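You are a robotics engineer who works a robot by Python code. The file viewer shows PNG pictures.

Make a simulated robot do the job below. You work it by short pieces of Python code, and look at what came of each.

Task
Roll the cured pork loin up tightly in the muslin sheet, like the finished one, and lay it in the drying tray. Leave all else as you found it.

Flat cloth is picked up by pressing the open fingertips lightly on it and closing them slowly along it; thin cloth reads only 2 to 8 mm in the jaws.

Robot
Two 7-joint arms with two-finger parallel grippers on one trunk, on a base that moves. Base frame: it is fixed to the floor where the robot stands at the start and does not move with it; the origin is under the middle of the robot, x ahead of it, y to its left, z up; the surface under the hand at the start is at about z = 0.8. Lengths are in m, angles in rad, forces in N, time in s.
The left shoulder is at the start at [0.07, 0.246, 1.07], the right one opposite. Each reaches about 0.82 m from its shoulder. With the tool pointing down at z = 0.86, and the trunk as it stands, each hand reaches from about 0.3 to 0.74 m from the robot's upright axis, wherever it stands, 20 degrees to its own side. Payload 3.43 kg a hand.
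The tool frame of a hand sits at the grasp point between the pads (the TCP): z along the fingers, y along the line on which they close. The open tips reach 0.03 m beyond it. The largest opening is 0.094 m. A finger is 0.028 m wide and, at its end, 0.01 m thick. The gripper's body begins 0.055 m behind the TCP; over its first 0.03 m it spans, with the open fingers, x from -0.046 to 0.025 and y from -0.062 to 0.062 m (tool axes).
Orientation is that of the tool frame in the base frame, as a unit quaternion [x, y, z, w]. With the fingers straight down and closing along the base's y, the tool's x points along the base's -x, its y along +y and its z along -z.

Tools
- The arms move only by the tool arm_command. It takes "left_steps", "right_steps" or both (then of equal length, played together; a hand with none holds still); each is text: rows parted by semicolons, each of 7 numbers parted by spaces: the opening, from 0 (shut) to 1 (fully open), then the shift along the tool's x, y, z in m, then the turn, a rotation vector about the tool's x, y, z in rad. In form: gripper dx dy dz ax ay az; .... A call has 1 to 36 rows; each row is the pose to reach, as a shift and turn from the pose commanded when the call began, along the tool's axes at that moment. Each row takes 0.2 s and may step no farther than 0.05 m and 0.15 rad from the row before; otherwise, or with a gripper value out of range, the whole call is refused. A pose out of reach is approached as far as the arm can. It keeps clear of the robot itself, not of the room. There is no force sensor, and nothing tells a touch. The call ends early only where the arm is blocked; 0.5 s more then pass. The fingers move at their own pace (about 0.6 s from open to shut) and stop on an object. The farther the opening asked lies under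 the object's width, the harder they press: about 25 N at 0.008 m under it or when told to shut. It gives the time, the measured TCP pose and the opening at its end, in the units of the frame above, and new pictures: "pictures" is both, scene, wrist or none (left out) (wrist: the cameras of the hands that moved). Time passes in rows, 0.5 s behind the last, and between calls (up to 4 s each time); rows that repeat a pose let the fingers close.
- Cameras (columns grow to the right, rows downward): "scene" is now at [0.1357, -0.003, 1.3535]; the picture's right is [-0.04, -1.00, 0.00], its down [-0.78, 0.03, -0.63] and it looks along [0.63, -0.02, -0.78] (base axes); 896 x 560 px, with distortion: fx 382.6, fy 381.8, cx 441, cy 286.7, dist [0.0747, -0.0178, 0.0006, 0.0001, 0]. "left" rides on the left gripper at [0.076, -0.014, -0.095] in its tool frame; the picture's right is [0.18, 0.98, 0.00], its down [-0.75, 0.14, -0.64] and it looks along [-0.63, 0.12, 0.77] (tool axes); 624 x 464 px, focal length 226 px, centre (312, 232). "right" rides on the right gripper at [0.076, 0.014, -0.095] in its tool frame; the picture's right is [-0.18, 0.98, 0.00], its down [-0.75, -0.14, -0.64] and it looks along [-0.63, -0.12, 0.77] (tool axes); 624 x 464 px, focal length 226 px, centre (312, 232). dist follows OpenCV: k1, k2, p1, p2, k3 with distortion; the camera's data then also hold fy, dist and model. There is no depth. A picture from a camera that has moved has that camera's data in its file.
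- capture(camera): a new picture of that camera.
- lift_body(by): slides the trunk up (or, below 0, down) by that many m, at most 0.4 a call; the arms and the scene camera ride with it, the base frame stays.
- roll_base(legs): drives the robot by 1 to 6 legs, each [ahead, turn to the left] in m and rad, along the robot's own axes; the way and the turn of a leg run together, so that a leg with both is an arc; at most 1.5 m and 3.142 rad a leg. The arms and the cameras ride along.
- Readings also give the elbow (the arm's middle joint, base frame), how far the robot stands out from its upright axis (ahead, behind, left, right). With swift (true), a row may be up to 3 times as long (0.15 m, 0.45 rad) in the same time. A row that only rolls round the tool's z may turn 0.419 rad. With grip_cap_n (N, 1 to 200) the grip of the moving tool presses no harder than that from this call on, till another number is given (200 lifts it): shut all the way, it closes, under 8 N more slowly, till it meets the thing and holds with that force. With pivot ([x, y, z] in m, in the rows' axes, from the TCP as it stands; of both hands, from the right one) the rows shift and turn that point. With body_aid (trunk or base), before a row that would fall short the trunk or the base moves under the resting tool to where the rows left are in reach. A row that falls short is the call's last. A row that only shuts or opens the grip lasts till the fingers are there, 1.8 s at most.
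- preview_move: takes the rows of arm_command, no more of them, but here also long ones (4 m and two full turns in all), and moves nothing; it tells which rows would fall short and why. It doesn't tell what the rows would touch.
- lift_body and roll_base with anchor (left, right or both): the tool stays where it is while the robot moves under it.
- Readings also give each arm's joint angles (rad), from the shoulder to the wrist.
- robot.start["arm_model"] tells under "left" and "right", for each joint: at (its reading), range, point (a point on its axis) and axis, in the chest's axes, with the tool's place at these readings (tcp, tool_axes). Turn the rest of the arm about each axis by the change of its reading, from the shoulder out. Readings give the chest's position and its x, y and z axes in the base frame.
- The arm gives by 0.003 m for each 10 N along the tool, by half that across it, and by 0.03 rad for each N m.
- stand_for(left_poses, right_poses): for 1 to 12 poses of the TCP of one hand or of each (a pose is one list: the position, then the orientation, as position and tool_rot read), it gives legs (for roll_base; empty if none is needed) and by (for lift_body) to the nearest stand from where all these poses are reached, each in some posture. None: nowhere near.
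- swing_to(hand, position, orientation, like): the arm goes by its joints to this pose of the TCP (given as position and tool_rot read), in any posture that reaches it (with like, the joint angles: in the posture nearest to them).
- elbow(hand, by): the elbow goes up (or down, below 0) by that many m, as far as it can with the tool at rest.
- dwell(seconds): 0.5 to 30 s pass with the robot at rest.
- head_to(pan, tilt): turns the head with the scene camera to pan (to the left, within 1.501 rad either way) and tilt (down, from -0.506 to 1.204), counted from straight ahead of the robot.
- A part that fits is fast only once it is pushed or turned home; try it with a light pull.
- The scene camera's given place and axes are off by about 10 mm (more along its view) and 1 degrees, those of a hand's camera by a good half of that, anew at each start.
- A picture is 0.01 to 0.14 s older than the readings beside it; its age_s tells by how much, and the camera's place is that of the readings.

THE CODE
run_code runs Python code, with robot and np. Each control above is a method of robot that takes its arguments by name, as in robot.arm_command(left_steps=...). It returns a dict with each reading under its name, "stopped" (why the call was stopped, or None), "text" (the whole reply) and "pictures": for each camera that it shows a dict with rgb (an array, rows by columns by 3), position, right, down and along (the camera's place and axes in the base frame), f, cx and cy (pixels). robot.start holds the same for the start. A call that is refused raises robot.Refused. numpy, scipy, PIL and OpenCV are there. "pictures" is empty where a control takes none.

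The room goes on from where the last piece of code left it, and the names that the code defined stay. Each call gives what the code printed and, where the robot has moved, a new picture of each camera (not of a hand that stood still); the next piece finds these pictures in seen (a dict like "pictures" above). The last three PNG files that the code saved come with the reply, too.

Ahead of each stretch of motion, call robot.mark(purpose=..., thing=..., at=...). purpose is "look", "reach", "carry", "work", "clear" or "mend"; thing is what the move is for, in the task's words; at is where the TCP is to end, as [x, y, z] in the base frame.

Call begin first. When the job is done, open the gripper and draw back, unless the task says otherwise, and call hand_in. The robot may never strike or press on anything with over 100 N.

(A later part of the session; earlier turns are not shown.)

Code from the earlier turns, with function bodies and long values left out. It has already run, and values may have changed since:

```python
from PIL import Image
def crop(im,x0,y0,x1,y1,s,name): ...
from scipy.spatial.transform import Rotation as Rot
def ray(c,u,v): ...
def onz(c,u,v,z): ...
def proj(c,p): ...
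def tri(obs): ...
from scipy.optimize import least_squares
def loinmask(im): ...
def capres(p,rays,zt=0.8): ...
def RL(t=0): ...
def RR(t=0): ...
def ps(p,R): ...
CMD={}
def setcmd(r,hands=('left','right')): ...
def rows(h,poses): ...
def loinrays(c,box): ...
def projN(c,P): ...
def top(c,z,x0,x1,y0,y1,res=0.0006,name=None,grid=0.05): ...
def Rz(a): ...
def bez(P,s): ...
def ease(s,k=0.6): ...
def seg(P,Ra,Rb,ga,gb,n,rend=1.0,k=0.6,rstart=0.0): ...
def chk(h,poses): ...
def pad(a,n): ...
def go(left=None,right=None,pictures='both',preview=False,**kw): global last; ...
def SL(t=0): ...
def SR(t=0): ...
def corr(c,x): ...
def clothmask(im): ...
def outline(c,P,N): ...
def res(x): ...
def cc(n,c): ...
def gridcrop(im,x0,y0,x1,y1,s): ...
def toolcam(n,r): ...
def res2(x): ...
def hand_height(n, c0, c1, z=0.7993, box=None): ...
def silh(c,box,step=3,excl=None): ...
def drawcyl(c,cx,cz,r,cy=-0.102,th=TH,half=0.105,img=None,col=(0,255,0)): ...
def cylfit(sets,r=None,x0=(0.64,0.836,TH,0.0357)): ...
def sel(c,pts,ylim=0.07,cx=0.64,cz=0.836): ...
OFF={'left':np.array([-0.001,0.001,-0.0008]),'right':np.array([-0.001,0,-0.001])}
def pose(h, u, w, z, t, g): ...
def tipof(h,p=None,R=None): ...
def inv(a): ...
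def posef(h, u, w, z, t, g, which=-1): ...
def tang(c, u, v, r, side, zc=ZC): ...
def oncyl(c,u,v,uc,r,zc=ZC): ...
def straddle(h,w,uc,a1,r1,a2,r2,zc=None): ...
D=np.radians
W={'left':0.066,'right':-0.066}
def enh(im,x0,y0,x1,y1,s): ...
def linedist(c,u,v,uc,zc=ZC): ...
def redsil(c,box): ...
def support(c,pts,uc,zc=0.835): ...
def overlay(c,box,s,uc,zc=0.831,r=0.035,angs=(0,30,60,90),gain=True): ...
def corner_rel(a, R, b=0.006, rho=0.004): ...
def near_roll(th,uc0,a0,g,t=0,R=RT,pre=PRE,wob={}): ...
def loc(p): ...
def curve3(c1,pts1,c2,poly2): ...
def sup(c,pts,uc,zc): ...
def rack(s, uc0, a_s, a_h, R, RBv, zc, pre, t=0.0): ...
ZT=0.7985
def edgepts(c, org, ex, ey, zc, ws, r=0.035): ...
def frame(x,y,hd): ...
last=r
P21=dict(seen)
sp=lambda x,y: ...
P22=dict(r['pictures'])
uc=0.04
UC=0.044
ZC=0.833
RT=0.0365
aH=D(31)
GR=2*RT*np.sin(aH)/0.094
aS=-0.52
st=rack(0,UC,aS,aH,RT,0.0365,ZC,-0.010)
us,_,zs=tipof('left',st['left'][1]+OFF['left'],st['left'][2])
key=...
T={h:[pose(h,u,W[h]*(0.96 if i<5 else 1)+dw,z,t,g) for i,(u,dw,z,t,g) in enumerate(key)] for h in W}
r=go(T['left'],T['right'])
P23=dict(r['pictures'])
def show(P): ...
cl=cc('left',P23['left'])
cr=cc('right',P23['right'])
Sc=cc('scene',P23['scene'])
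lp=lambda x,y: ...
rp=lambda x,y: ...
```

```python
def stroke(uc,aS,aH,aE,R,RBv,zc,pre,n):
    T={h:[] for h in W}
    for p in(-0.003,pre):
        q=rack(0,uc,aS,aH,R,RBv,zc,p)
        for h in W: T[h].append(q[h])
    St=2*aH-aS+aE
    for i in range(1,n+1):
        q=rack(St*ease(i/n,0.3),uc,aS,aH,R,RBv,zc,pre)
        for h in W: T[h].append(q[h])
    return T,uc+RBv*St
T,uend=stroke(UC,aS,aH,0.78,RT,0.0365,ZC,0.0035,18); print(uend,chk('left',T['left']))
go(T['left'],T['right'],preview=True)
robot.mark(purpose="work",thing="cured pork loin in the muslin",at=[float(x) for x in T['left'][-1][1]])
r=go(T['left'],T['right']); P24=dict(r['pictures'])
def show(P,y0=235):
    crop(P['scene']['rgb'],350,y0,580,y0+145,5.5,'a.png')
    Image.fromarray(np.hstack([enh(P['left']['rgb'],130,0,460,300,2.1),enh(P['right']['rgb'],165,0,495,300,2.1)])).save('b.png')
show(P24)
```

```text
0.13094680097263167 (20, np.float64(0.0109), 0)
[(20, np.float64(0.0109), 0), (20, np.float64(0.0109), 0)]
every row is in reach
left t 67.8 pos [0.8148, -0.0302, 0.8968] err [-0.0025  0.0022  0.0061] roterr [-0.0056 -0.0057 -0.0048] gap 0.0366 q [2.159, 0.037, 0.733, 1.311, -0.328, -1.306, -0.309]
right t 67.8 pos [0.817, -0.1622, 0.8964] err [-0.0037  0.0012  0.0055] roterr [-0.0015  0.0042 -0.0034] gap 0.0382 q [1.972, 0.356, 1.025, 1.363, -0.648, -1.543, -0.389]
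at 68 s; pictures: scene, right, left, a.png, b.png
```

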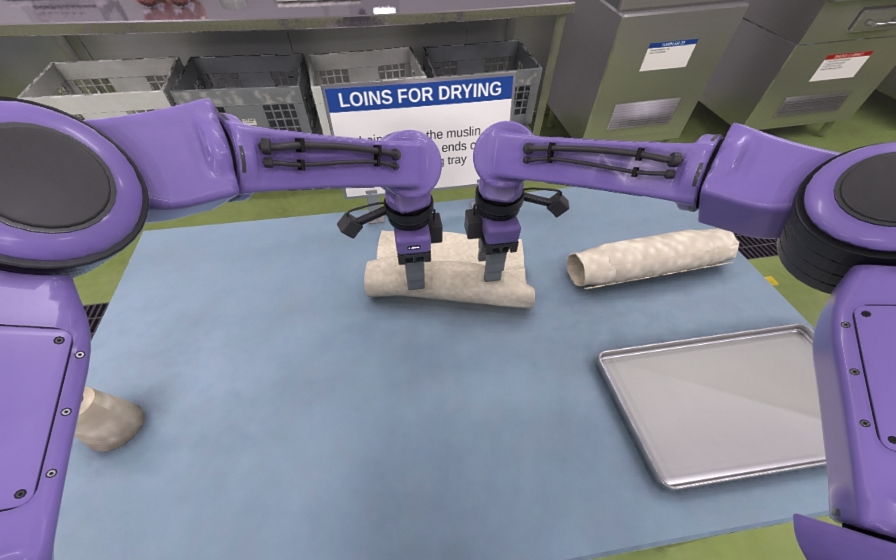

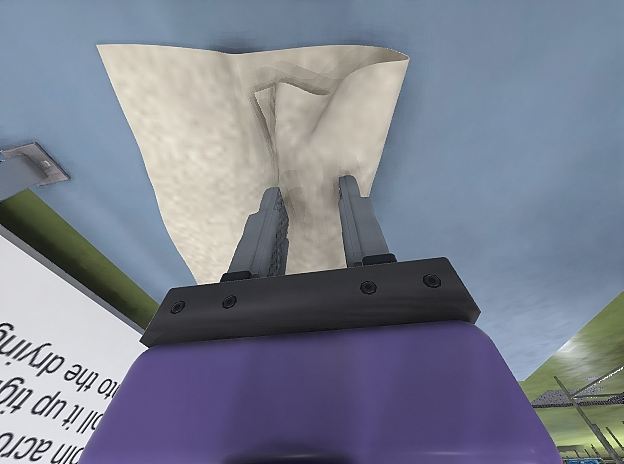

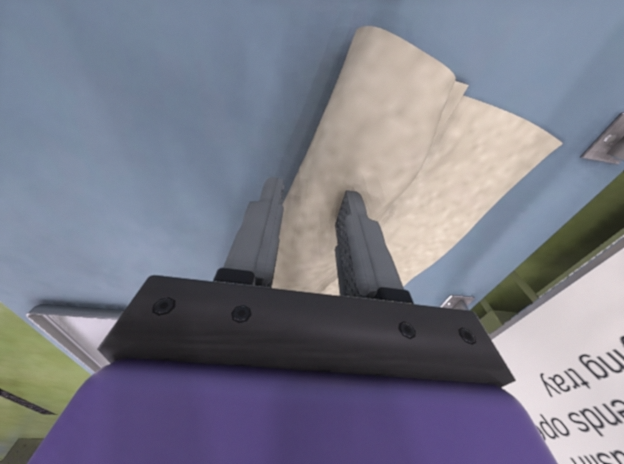

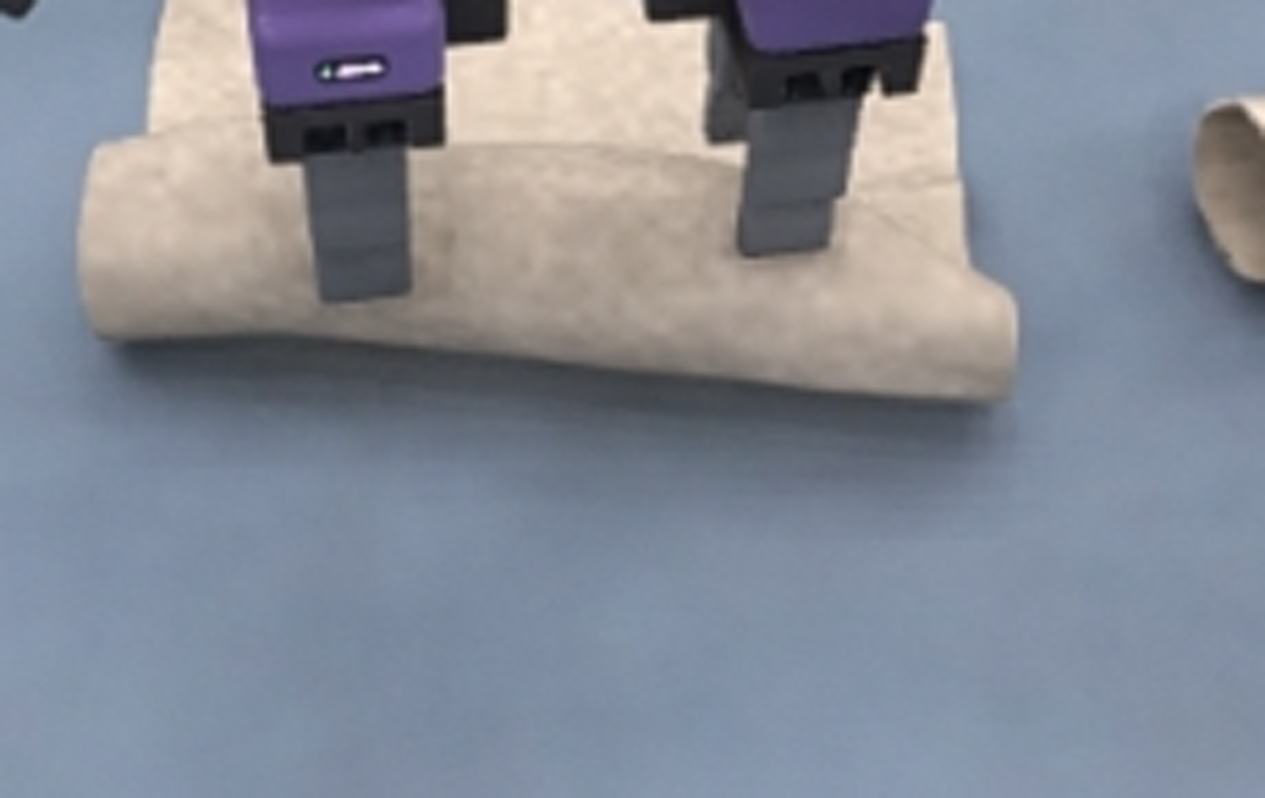

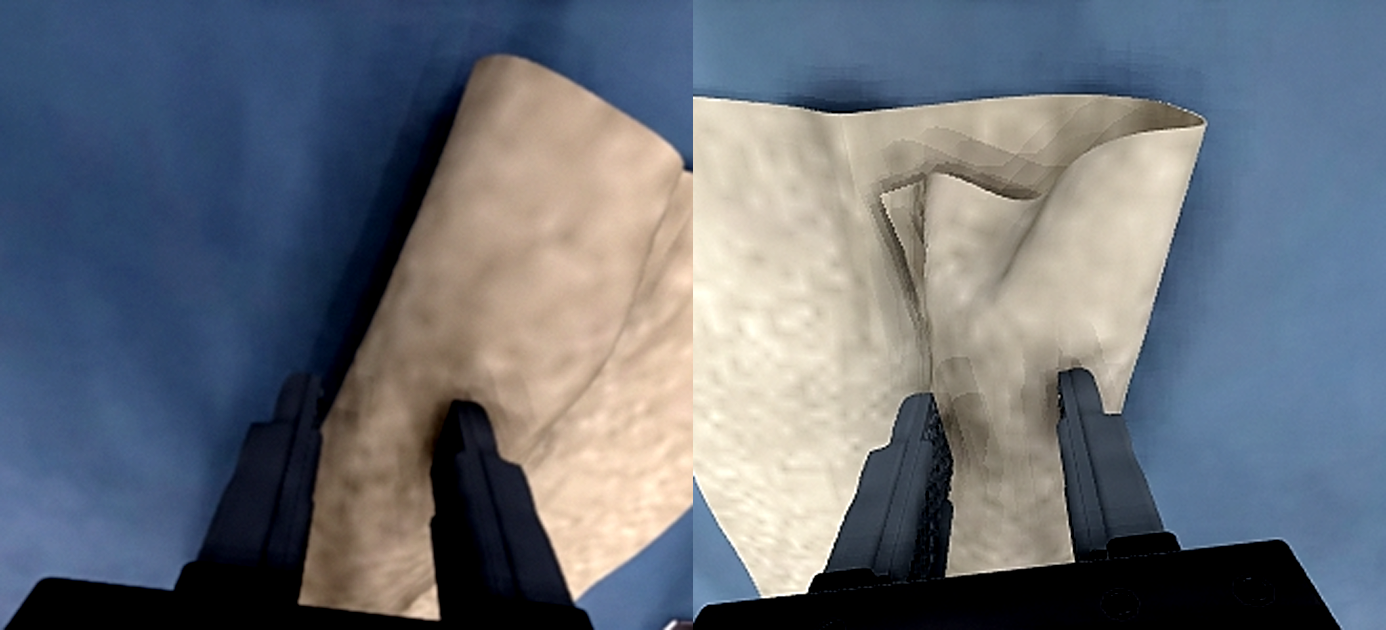

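```python
cl=cc('left',P24['left']); cr=cc('right',P24['right']); Sc=cc('scene',P24['scene'])
sp=lambda x,y:(350+(x+0.5)/5.5-0.5,235+(y+0.5)/5.5-0.5)
lp=lambda x,y:(130+(x+0.5)/2.1-0.5,(y+0.5)/2.1-0.5); rp=lambda x,y:(165+(x-693+0.5)/2.1-0.5,(y+0.5)/2.1-0.5)
print('FL',onz(cl,563,143,ZT),'FR',onz(cr,96,44,ZT),'sign feet',onz(cl,584,156,ZT),onz(cr,70,178,ZT))
obs=[(cl,lp(360,350)),(cl,lp(340,400)),(cr,rp(1135,365)),(cr,rp(1124,410)),(Sc,sp(320,335)),(Sc,sp(450,349)),(Sc,sp(600,367)),(Sc,sp(750,383))]
far=[(Sc,sp(460,143)),(Sc,sp(600,146)),(Sc,sp(700,158)),(cl,lp(590,385)),(cl,lp(540,450)),(cr,rp(931,360))]
def axfit(obs,zc,r,x0):
    rs=[ray(c,*p) for c,p in obs]
    def fn(p,rs=rs):
        a=np.array([-np.sin(p[1]),np.cos(p[1]),0]); c0=np.array([p[0],-0.1,zc]); return [abs((c0-o)@np.cross(a,d))/np.linalg.norm(np.cross(a,d))-r for o,d in rs]
    f=least_squares(fn,x0); return f.x,np.array(f.fun),fn
x,res_,fn=axfit(obs,0.833,0.036,[0.82,-0.15]); print(x,res_,np.array(fn(x,[ray(c,*p) for c,p in far])))
Image.fromarray(np.hstack([top(Sc,0.80,0.72,1.10,-0.35,0.12,0.0007),top(Sc,0.835,0.72,1.10,-0.35,0.12,0.0007)])).save('a.png')
Image.fromarray(np.hstack([top(cl,0.80,0.74,1.10,-0.10,0.12,0.0004)[:890],top(cr,0.80,0.74,1.10,-0.32,-0.10,0.0004)[:890]])).save('b.png')
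print(last['text'])
```

```text
FL [1.0192 0.0274 0.7985] FR [ 0.951  -0.2677  0.7985] sign feet [1.0473 0.0219 0.7985] [ 1.0516 -0.1831  0.7985]
[ 0.8242 -0.2724] [ 0.0013 -0.0006  0.0003  0.0013 -0.0003 -0.0007 -0.0006 -0.0011] [-0.0027  0.0013  0.0009 -0.0005  0.0014  0.0015]
time: 67.8
left_position: [0.8148, -0.0302, 0.8968]
left_tool_rot: [0.7, 0.715, 0.0, 0.004]
left_finger_gap: 0.0366
left_joint angles: [2.159, 0.037, 0.733, 1.311, -0.328, -1.306, -0.309]
left_elbow: [0.6011, 0.195, 1.2127]
right_position: [0.817, -0.1622, 0.8964]
right_tool_rot: [0.715, -0.699, -0.001, 0.002]
right_finger_gap: 0.0382
right_joint angles: [1.972, 0.356, 1.025, 1.363, -0.648, -1.543, -0.389]
right_elbow: [0.5674, -0.3636, 1.1662]
left joints allow a turn about the tool's z of: [3.491, -2.269]
right joints allow a turn about the tool's z of: [4.189, -3.316]
trunk travel left (down, up): [-0.649, 0.191]
robot x, y, heading: [0.2648, -0.0174, -0.089]
stands out: [0.623, 0.272, 0.315, 0.403]
chest position: [0.2581, -0.0148, 1.0697]
chest axes: [[0.9966, -0.0825, 0.0034], [0.0825, 0.9966, 0.0001], [-0.0034, 0.0002, 1.0]]
head pan, tilt: [-0.035, 0.89]
at 68 s; pictures: a.png, b.png
```

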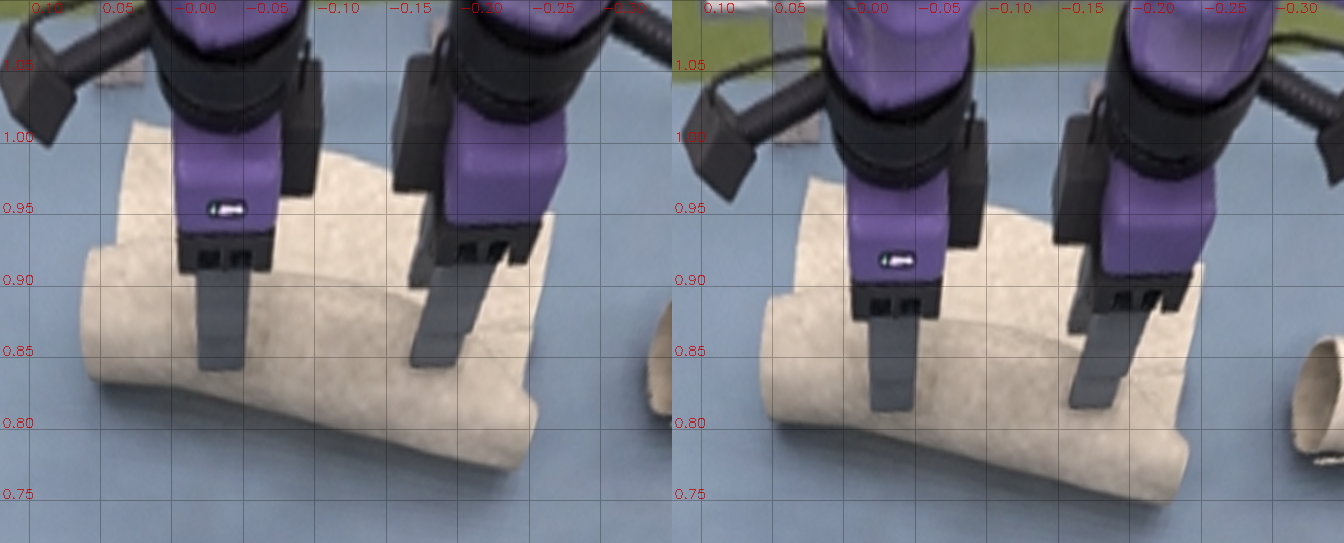

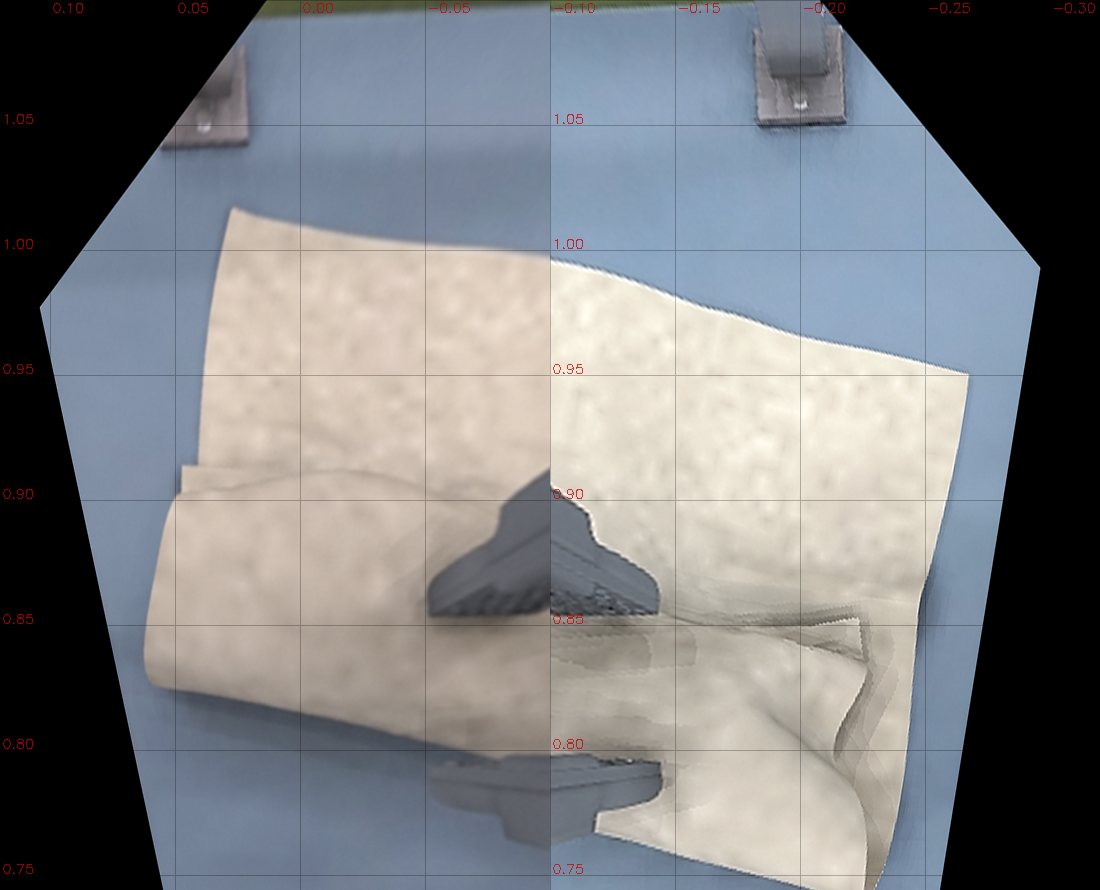

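```python
def gp(h,c,psi,t,d,gap,zc=0.8325,du=0.0,w=None):
    # hand round the roll: axis through c at yaw psi, tool tilted t, fingertips d short of the axis
    w=W[h] if w is None else w
    ex=np.array([np.cos(psi),np.sin(psi),0]); ey=np.array([-np.sin(psi),np.cos(psi),0])
    R=Rz(psi)*(RL(t) if h=='left' else RR(t)); tz=R.apply([0,0,1.])
    return (float(np.clip(gap/0.094,0,1)),np.array([c[0],c[1],zc])+w*ey+du*ex-(d+0.03)*tz-OFF[h],R)
def blend(a,b,s): return (a[0]+(b[0]-a[0])*s,a[1]+(b[1]-a[1])*s,Rot.from_rotvec((b[2]*a[2].inv()).as_rotvec()*s)*a[2])
C=np.array([0.8255,-0.096]); PSI=-0.272; TL=0.62
T={}
for h in W:
    p,R=CMD[h]; a=(GR,p+[0,0,0.012],R); b=gp(h,C,PSI,0.42,0.05,0.094)
    T[h]=[a]+[blend(a,b,s) for s in(0.25,0.5,0.75,1)]+[gp(h,C,PSI,t,d,g) for t,d,g in((0.53,0.036,0.094),(0.60,0.02,0.094),(TL,0.009,0.088),(TL,0.003,0.083))]
    for k in(1,2,3): T[h][k]=(T[h][k][0],T[h][k][1]+[0,0,0.005],T[h][k][2])
go(T['left'],T['right'],preview=True)
robot.mark(purpose="mend",thing="cured pork loin in the muslin",at=[float(x) for x in T['left'][-1][1]])
r=go(T['left'],T['right']); P25=dict(r['pictures']); show(P25,215)
```

```text
[(9, np.float64(0.0165), 0.128), (9, np.float64(0.0165), 0.128)]
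every row is in reach
left t 70.0 pos [0.8256, -0.0264, 0.8596] err [-0.0002  0.0019 -0.0006] roterr [-0.0041  0.0037 -0.0067] gap 0.0825 q [2.443, -0.19, 0.421, 1.808, -1.48, -0.286, 0.18]
right t 70.0 pos [0.7904, -0.1536, 0.8602] err [ 0.0001  0.0008 -0.0002] roterr [ 0.0003 -0.001   0.001 ] gap 0.0836 q [2.21, 0.295, 0.747, 1.943, -1.593, -1.075, 0.63]
at 70 s; pictures: scene, right, left, a.png, b.png
```

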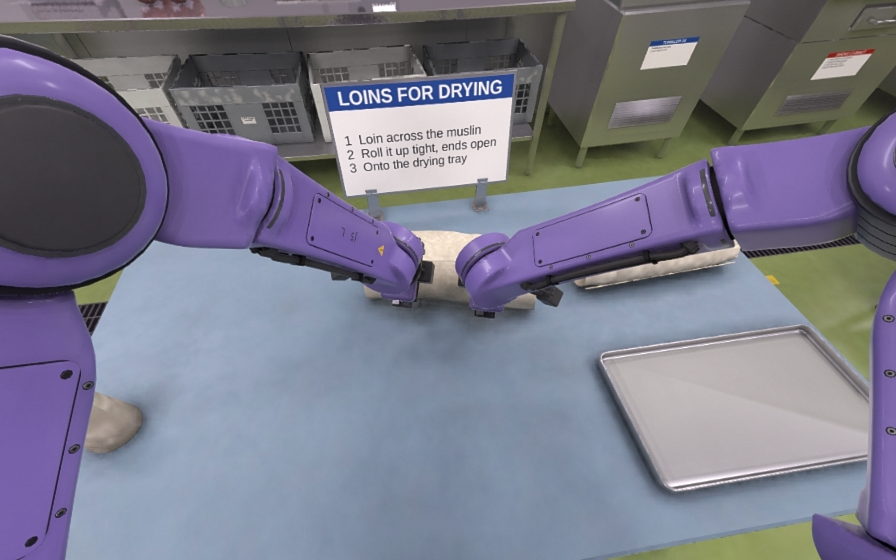

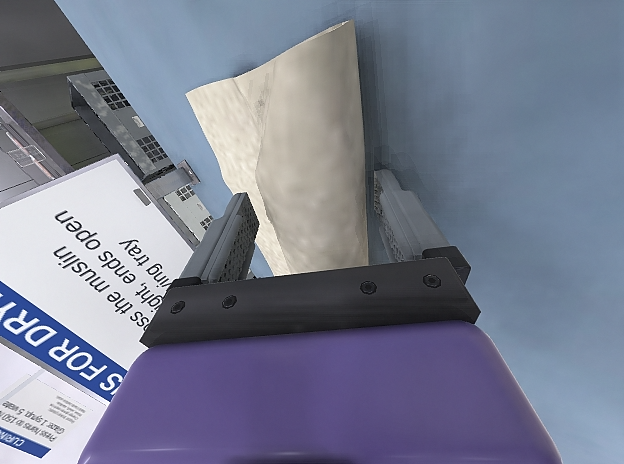

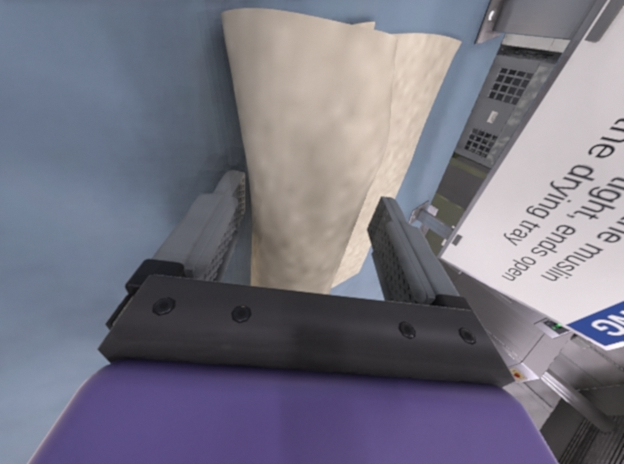

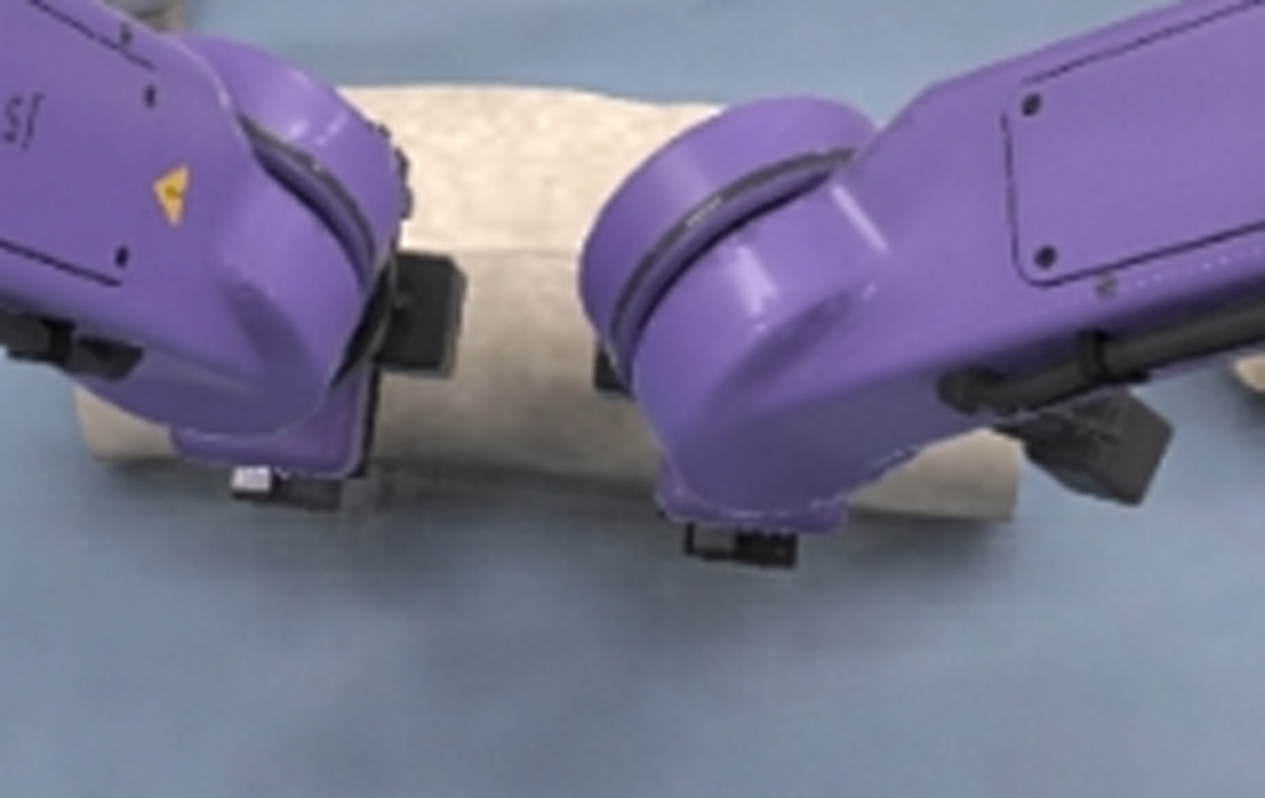

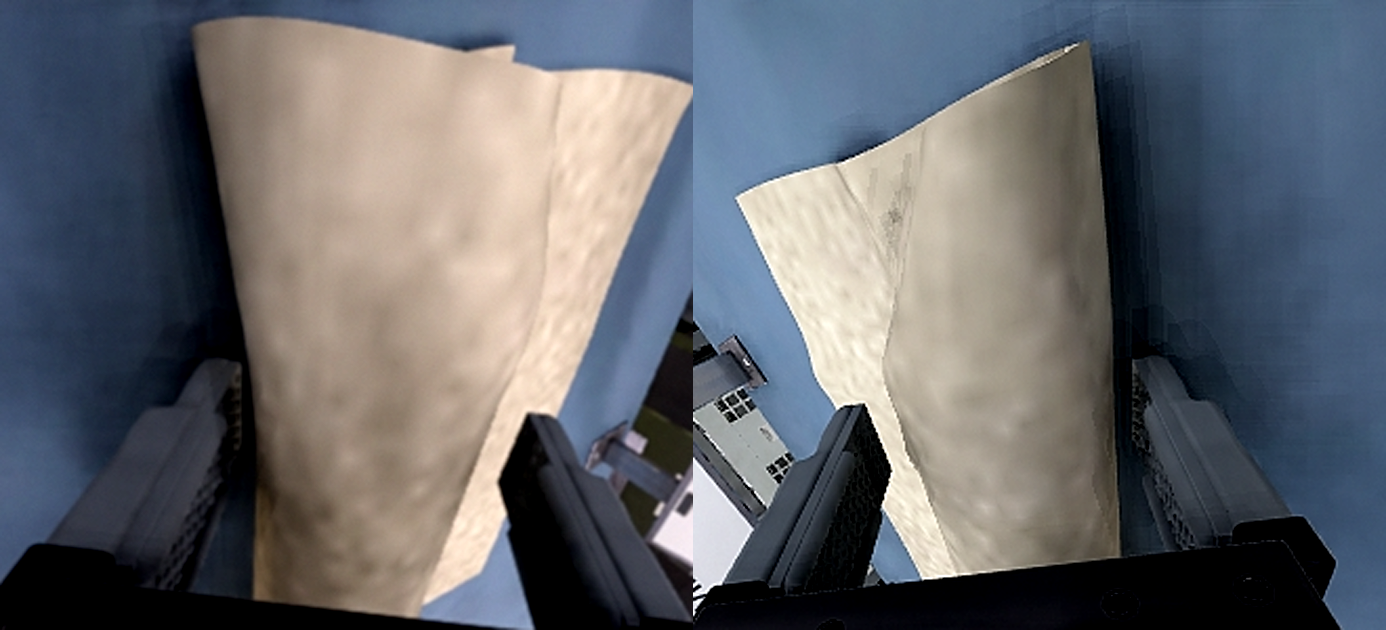

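```python
cl=cc('left',P25['left']); cr=cc('right',P25['right'])
def sup2(c,pts,C,psi,zc=0.8325):
    ex=np.array([np.cos(psi),np.sin(psi),0]); ey=np.array([-np.sin(psi),np.cos(psi),0]); out=[]
    for u,v in pts:
        o,d=ray(c,float(u),float(v)); o=o-[C[0],C[1],0]; o2=np.array([o@ex,o[2]-zc]); d2=np.array([d@ex,d[2]]); s=np.linalg.norm(d2); d2/=s; t=-(o2@d2); q=o2+t*d2
        out.append('%d:%.1f@%.2f'%(np.degrees(np.arctan2(q[0],q[1])),1000*np.linalg.norm(q),o@ey+t/s*(d@ey)))
    return out
print('L',sup2(cl,[lp(250,380),lp(256,480),lp(253,590),lp(505,390),lp(470,480),lp(428,590)],C,PSI))
print('R',sup2(cr,[rp(1114,370),rp(1116,460),rp(1120,550),rp(888,390),rp(915,465),rp(955,570)],C,PSI))
for h in W:
    p=np.array(last[h+'_position']); R=Rot.from_quat(last[h+'_tool_rot']); g=last[h+'_finger_gap']
    print(h,[p+R.apply([0,s*g/2,0.03]) for s in(-1,1)])
```

```text
L ['-113:37.0@0.08', '-114:34.9@0.04', '-114:35.1@-0.01', '33:32.9@0.09', '33:32.9@0.06', '33:33.2@0.01']
R ['-116:37.1@-0.08', '-116:36.6@-0.05', '-116:36.7@0.00', '34:31.7@-0.09', '34:32.0@-0.06', '34:31.8@-0.01']
left [array([ 0.8099, -0.0222,  0.8113]), array([ 0.8746, -0.0404,  0.859 ])]
right [array([ 0.84  , -0.1674,  0.8601]), array([ 0.7745, -0.1491,  0.8115])]
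at 70 s; pictures: none, as the robot has not moved
```

```python
ZG=0.831; GG=0.060
T={h:[gp(h,C,PSI,TL,0.001,0.083,ZG),gp(h,C,PSI,TL,0.001,0.083,ZG),gp(h,C,PSI,TL,0.001,GG,ZG)] for h in W}
for h in W: T[h]+=[gp(h,C,PSI,t,0.001,GG,ZG) for t in(0.57,0.48,0.37,0.25,0.13,0.03)]
go(T['left'],T['right'],preview=True)
robot.mark(purpose="work",thing="cured pork loin in the muslin",at=[float(x) for x in T['left'][-1][1]])
r=go(T['left'],T['right']); P26=dict(r['pictures']); show(P26,215)
```

```text
[(9, np.float64(0.0037), 0.12), (9, np.float64(0.0037), 0.12)]
every row is in reach
left t 72.8 pos [0.8432, -0.033, 0.8624] err [-0.0001  0.0002 -0.0004] roterr [-0.0076 -0.0032 -0.0091] gap 0.0679 q [2.016, 0.045, 0.787, 1.196, -0.457, -1.3, -0.613]
right t 72.8 pos [0.8077, -0.1589, 0.8637] err [-0.0002  0.0004  0.0007] roterr [ 0.0091  0.0045 -0.0061] gap 0.0681 q [2.005, 0.353, 0.927, 1.466, -0.71, -1.368, -0.103]
at 73 s; pictures: scene, right, left, a.png, b.png
```

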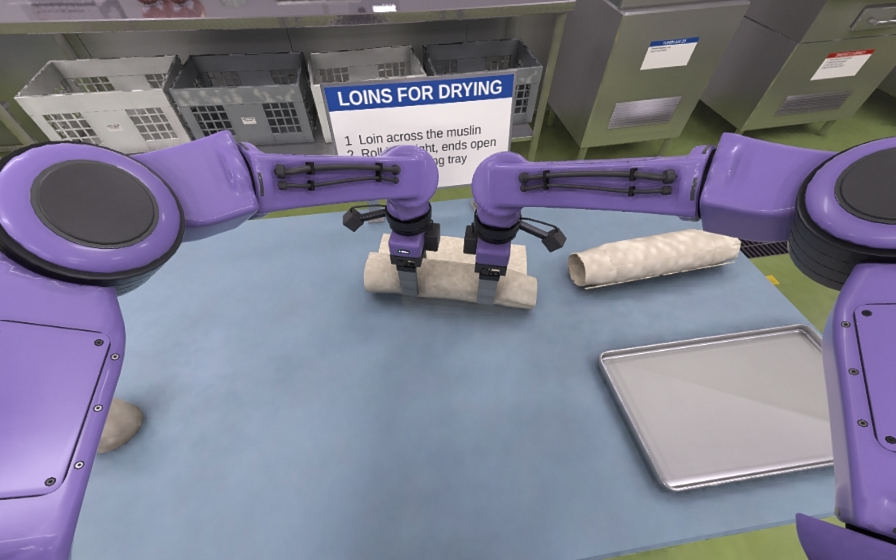

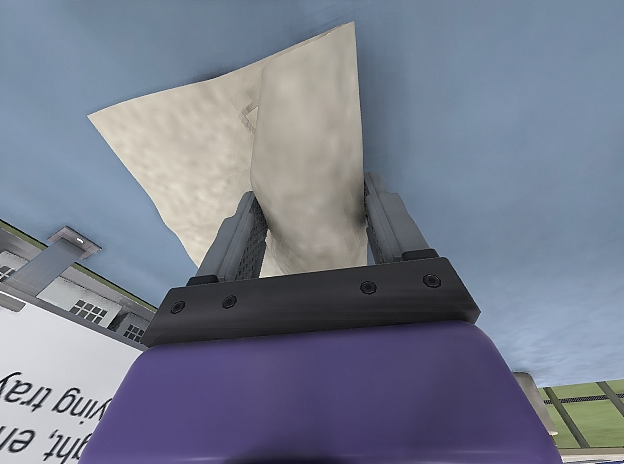

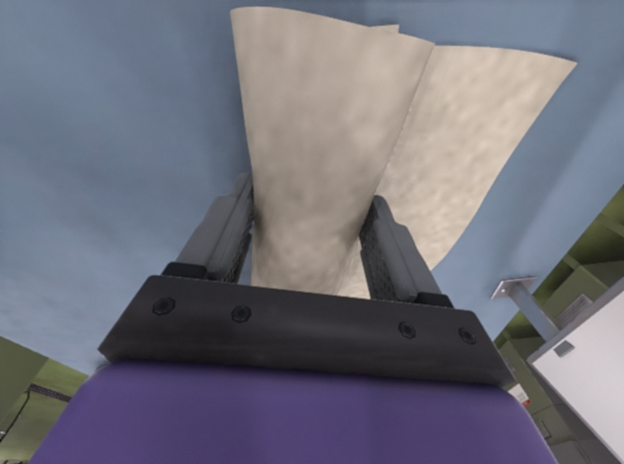

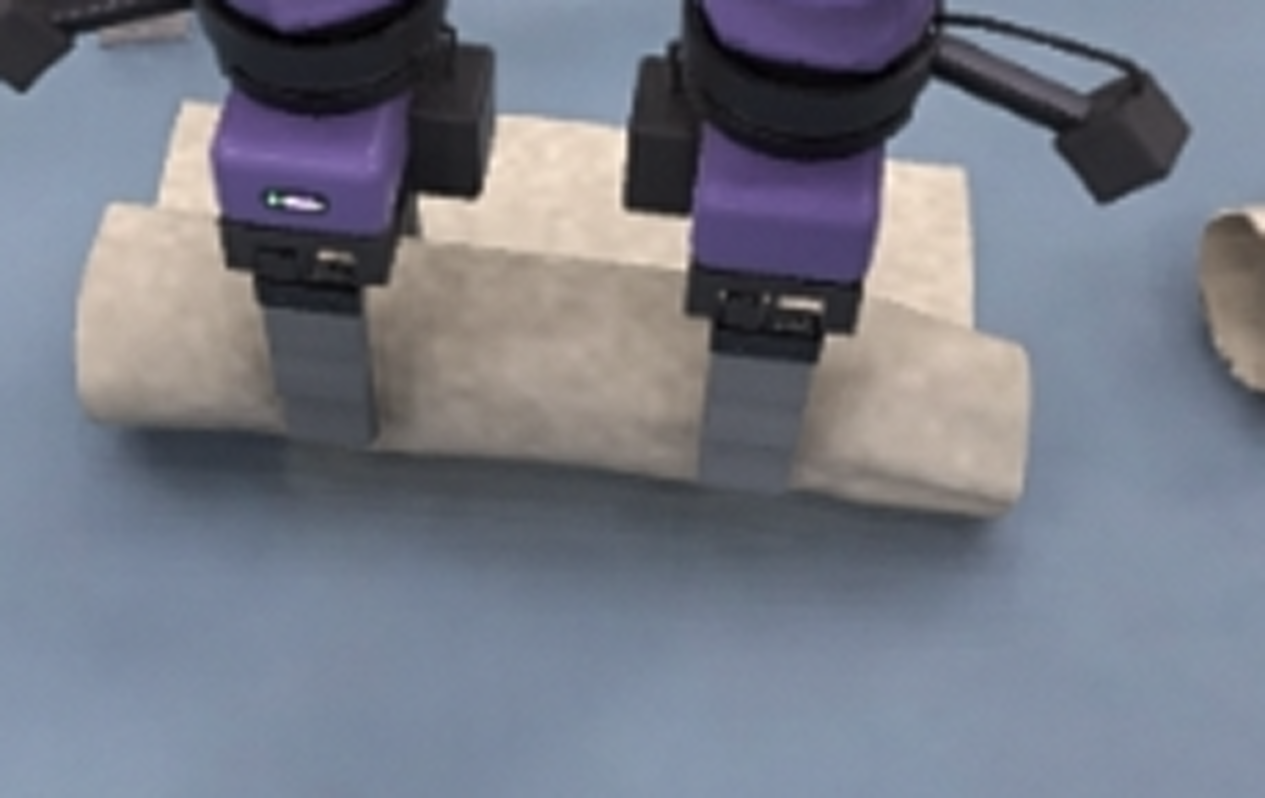

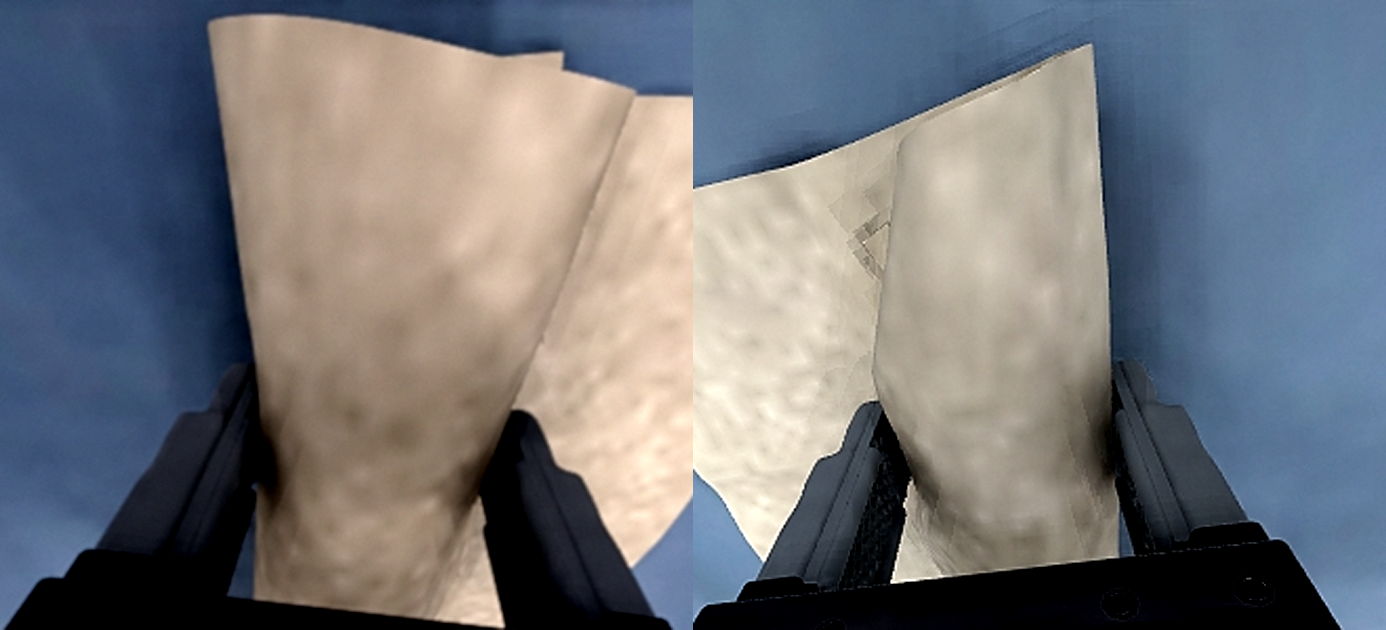

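```python
cl=cc('left',P26['left']); cr=cc('right',P26['right']); Sc=cc('scene',P26['scene'])
def tail(p,C,psi):
    q=np.array(p[:2])-C; return np.array([q@[np.cos(psi),np.sin(psi)],q@[-np.sin(psi),np.cos(psi)]])
print('before',tail([1.0192,0.0274],C,PSI),tail([0.951,-0.2677],C,PSI))
print('now',tail(onz(cl,578,63,ZT),C,PSI),tail(onz(cr,87,115,ZT),C,PSI))
print('L',sup2(cl,[lp(256,370),lp(254,590),lp(535,355),lp(500,430)],C,PSI,ZG)); print('R',sup2(cr,[rp(1110,350),rp(1118,550),rp(875,375),rp(895,430)],C,PSI,ZG))
C2=np.array([0.737,-0.098]); PS2=0.0; TB=-0.68
T={h:[] for h in W}; n=12
for i in range(1,n+1):
    s=ease(i/n,0.7); st=ease(i/n,0.4)**1.25
    for h in W: T[h].append(gp(h,C+(C2-C)*s,PSI+(PS2-PSI)*s,0.03+(TB-0.03)*st,0.001,GG,ZG))
go(T['left'],T['right'],preview=True)
```

```text
before [0.1534 0.1709] [ 0.167  -0.1317]
now [0.1426 0.1614] [ 0.1452 -0.1383]
L ['-80:35.7@0.08', '-80:36.0@-0.01', '65:37.2@0.10', '66:35.9@0.08']
R ['-83:36.9@-0.08', '-83:36.4@0.00', '67:32.6@-0.09', '67:33.0@-0.07']
[(12, np.float64(0.0097), 0.082), (12, np.float64(0.0058), 0.082)]
every row is in reach
at 73 s; pictures: scene
```

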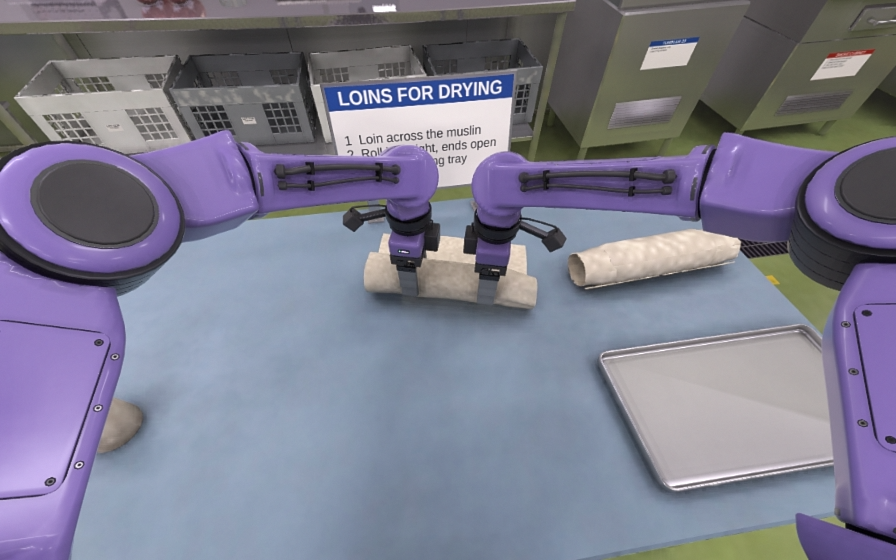

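```python
robot.mark(purpose="work",thing="cured pork loin in the muslin",at=[float(x) for x in T['left'][-1][1]])
r=go(T['left'],T['right']); P27=dict(r['pictures']); show(P27,245)
C=C2.copy(); PSI=PS2
```

```text
left t 75.8 pos [0.7577, -0.0308, 0.8582] err [0.0002 0.0022 0.0023] roterr [-0.0059 -0.0012 -0.0039] gap 0.0683 q [1.805, -0.037, 0.796, 0.888, 0.314, -2.082, -0.178]
right t 75.8 pos [0.7585, -0.1627, 0.8588] err [0.001  0.0013 0.0027] roterr [ 0.0071 -0.007  -0.001 ] gap 0.0685 q [1.772, 0.161, 0.929, 0.972, 0.124, -2.243, -0.232]
at 76 s; pictures: scene, right, left, a.png, b.png
```

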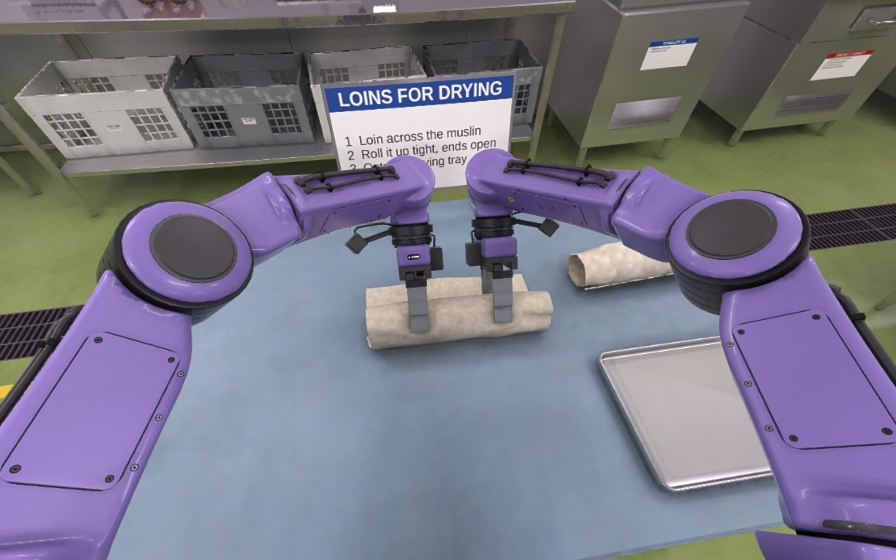

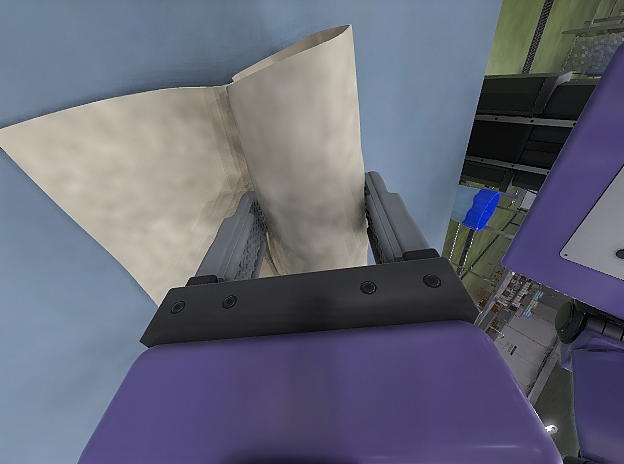

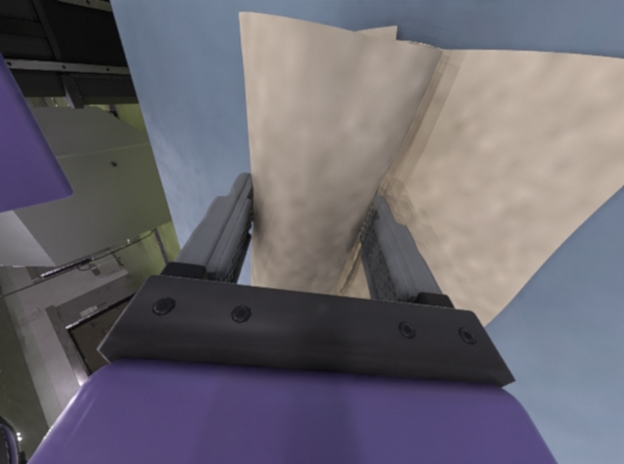

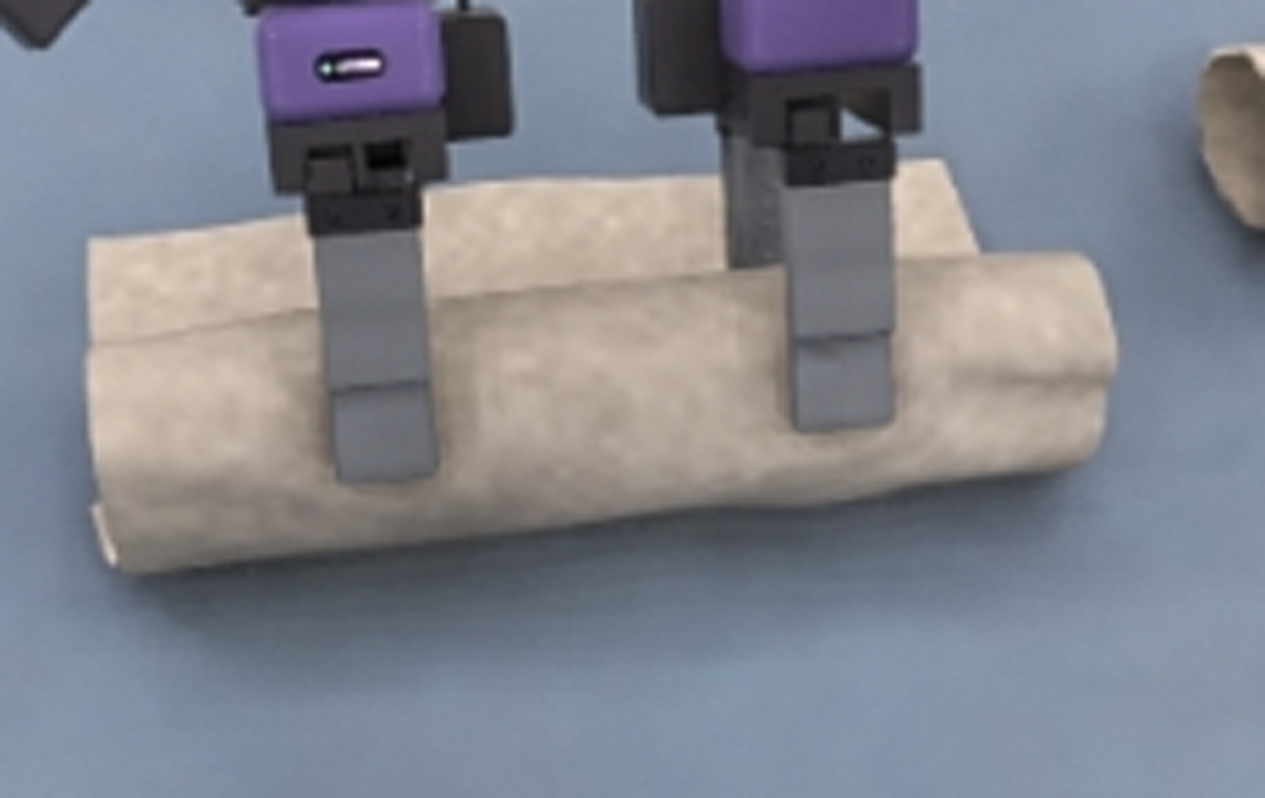

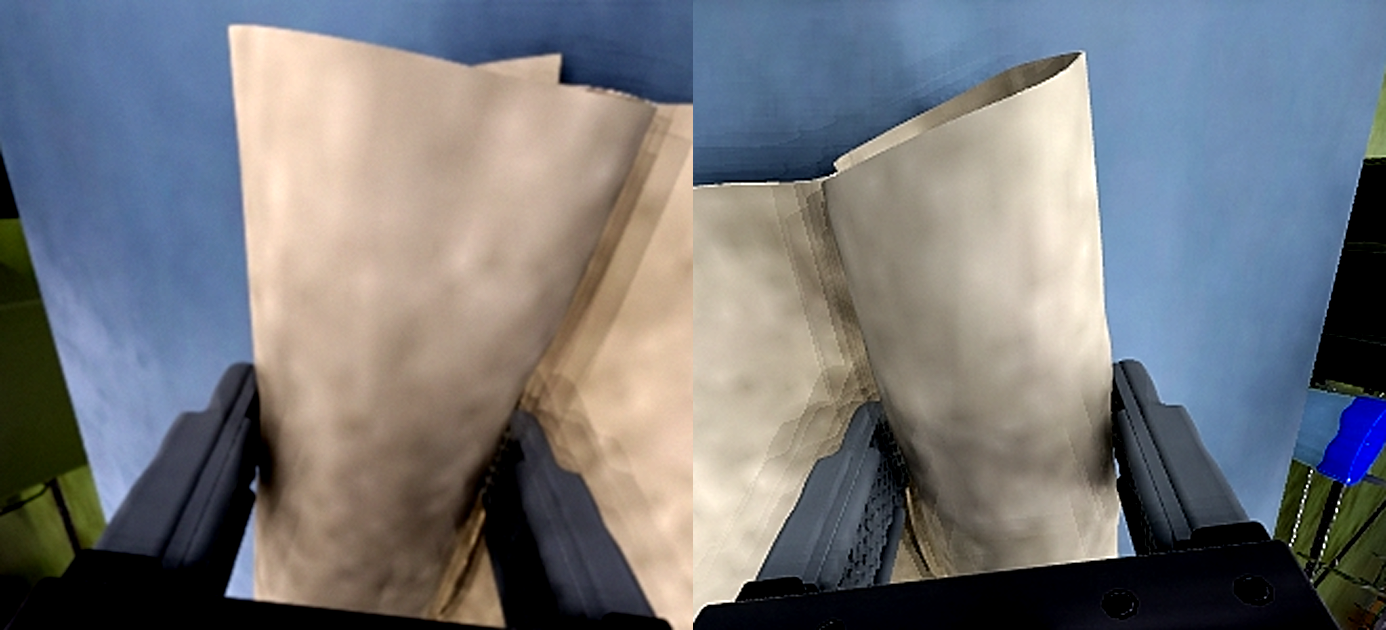

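```python
cl=cc('left',P27['left']); cr=cc('right',P27['right']); Sc=cc('scene',P27['scene'])
sp=lambda x,y:(350+(x+0.5)/5.5-0.5,245+(y+0.5)/5.5-0.5)
print('tail',[tail(onz(Sc,*sp(x,y),ZT),C,PSI) for x,y in((88,239),(280,217),(500,180),(700,177),(945,159))])
print('L',sup2(cl,[lp(254,350),lp(254,590),lp(530,370),lp(505,430)],C,PSI,0.833)); print('R',sup2(cr,[rp(1110,350),rp(1118,550),rp(873,375),rp(890,430)],C,PSI,0.833))
print('S',sup2(Sc,[sp(350,550),sp(550,527),sp(700,507),sp(800,505),sp(900,488),sp(300,311),sp(480,293),sp(650,277),sp(900,259)],C,PSI,0.833))
ZG=0.833; TA=0.68
def regrip(C,psi,t0,t1,zc,d=0.001):
    T={}
    for h in W:
        L=[gp(h,C,psi,t0,d+0.004,0.082,zc)]; n=11
        for i in range(1,n+1):
            s=i/n; t=t0+(t1-t0)*ease(s,0.25); b=np.sin(np.pi*min(1,s*0.93+0.07))
            L.append(gp(h,C,psi,t,d+0.016*min(1,1.6*b),0.094 if 1<=i<n-1 else 0.082,zc))
        L+=[gp(h,C,psi,t1,d,0.082,zc)]; T[h]=L
    return T
T=regrip(C,PSI,TB,TA,ZG)
for g,p,R in T['left']: print(round(g*0.094,3),p+R.apply([0,-g*0.047-0.007,0.03]),p+R.apply([0,g*0.047+0.007,0.03]))
go(T['left'],T['right'],preview=True)
```

```text
tail [array([0.12  , 0.1586]), array([0.1217, 0.0924]), array([0.1291, 0.0139]), array([ 0.1217, -0.0567]), array([ 0.1192, -0.145 ])]
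L ['-39:36.0@0.09', '-40:35.3@-0.01', '106:38.0@0.10', '106:37.8@0.08']
R ['-42:35.9@-0.08', '-42:36.0@0.00', '107:34.4@-0.09', '106:35.7@-0.07']
S ['-120:30.6@0.08', '-120:30.2@0.02', '-121:29.1@-0.03', '-120:31.7@-0.06', '-121:29.7@-0.09', '52:42.2@0.09', '52:42.2@0.03', '52:42.0@-0.02', '52:40.0@-0.10']
0.082 [ 0.7038 -0.033   0.8679] [ 0.7785 -0.033   0.8075]
0.094 [ 0.6999 -0.033   0.8742] [ 0.7903 -0.033   0.8151]
0.094 [ 0.6974 -0.033   0.8732] [ 0.7939 -0.033   0.8248]
0.094 [ 0.6928 -0.033   0.8678] [ 0.7946 -0.033   0.8318]
0.094 [ 0.6886 -0.033   0.8615] [ 0.7943 -0.033   0.8393]
0.094 [ 0.6853 -0.033   0.8545] [ 0.793 -0.033  0.847]
0.094 [ 0.683 -0.033  0.847] [ 0.7907 -0.033   0.8545]
0.094 [ 0.6817 -0.033   0.8393] [ 0.7874 -0.033   0.8615]
0.094 [ 0.6814 -0.033   0.8318] [ 0.7832 -0.033   0.8678]
0.094 [ 0.6835 -0.033   0.8221] [ 0.78   -0.033   0.8705]
0.082 [ 0.6936 -0.033   0.814 ] [ 0.7739 -0.033   0.8665]
0.082 [ 0.7    -0.033   0.8044] [ 0.7747 -0.033   0.8648]
0.082 [ 0.7    -0.033   0.8044] [ 0.7747 -0.033   0.8648]
[(13, np.float64(0.0089), 0.139), (13, np.float64(0.0089), 0.139)]
every row is in reach
at 76 s; pictures: scene
```

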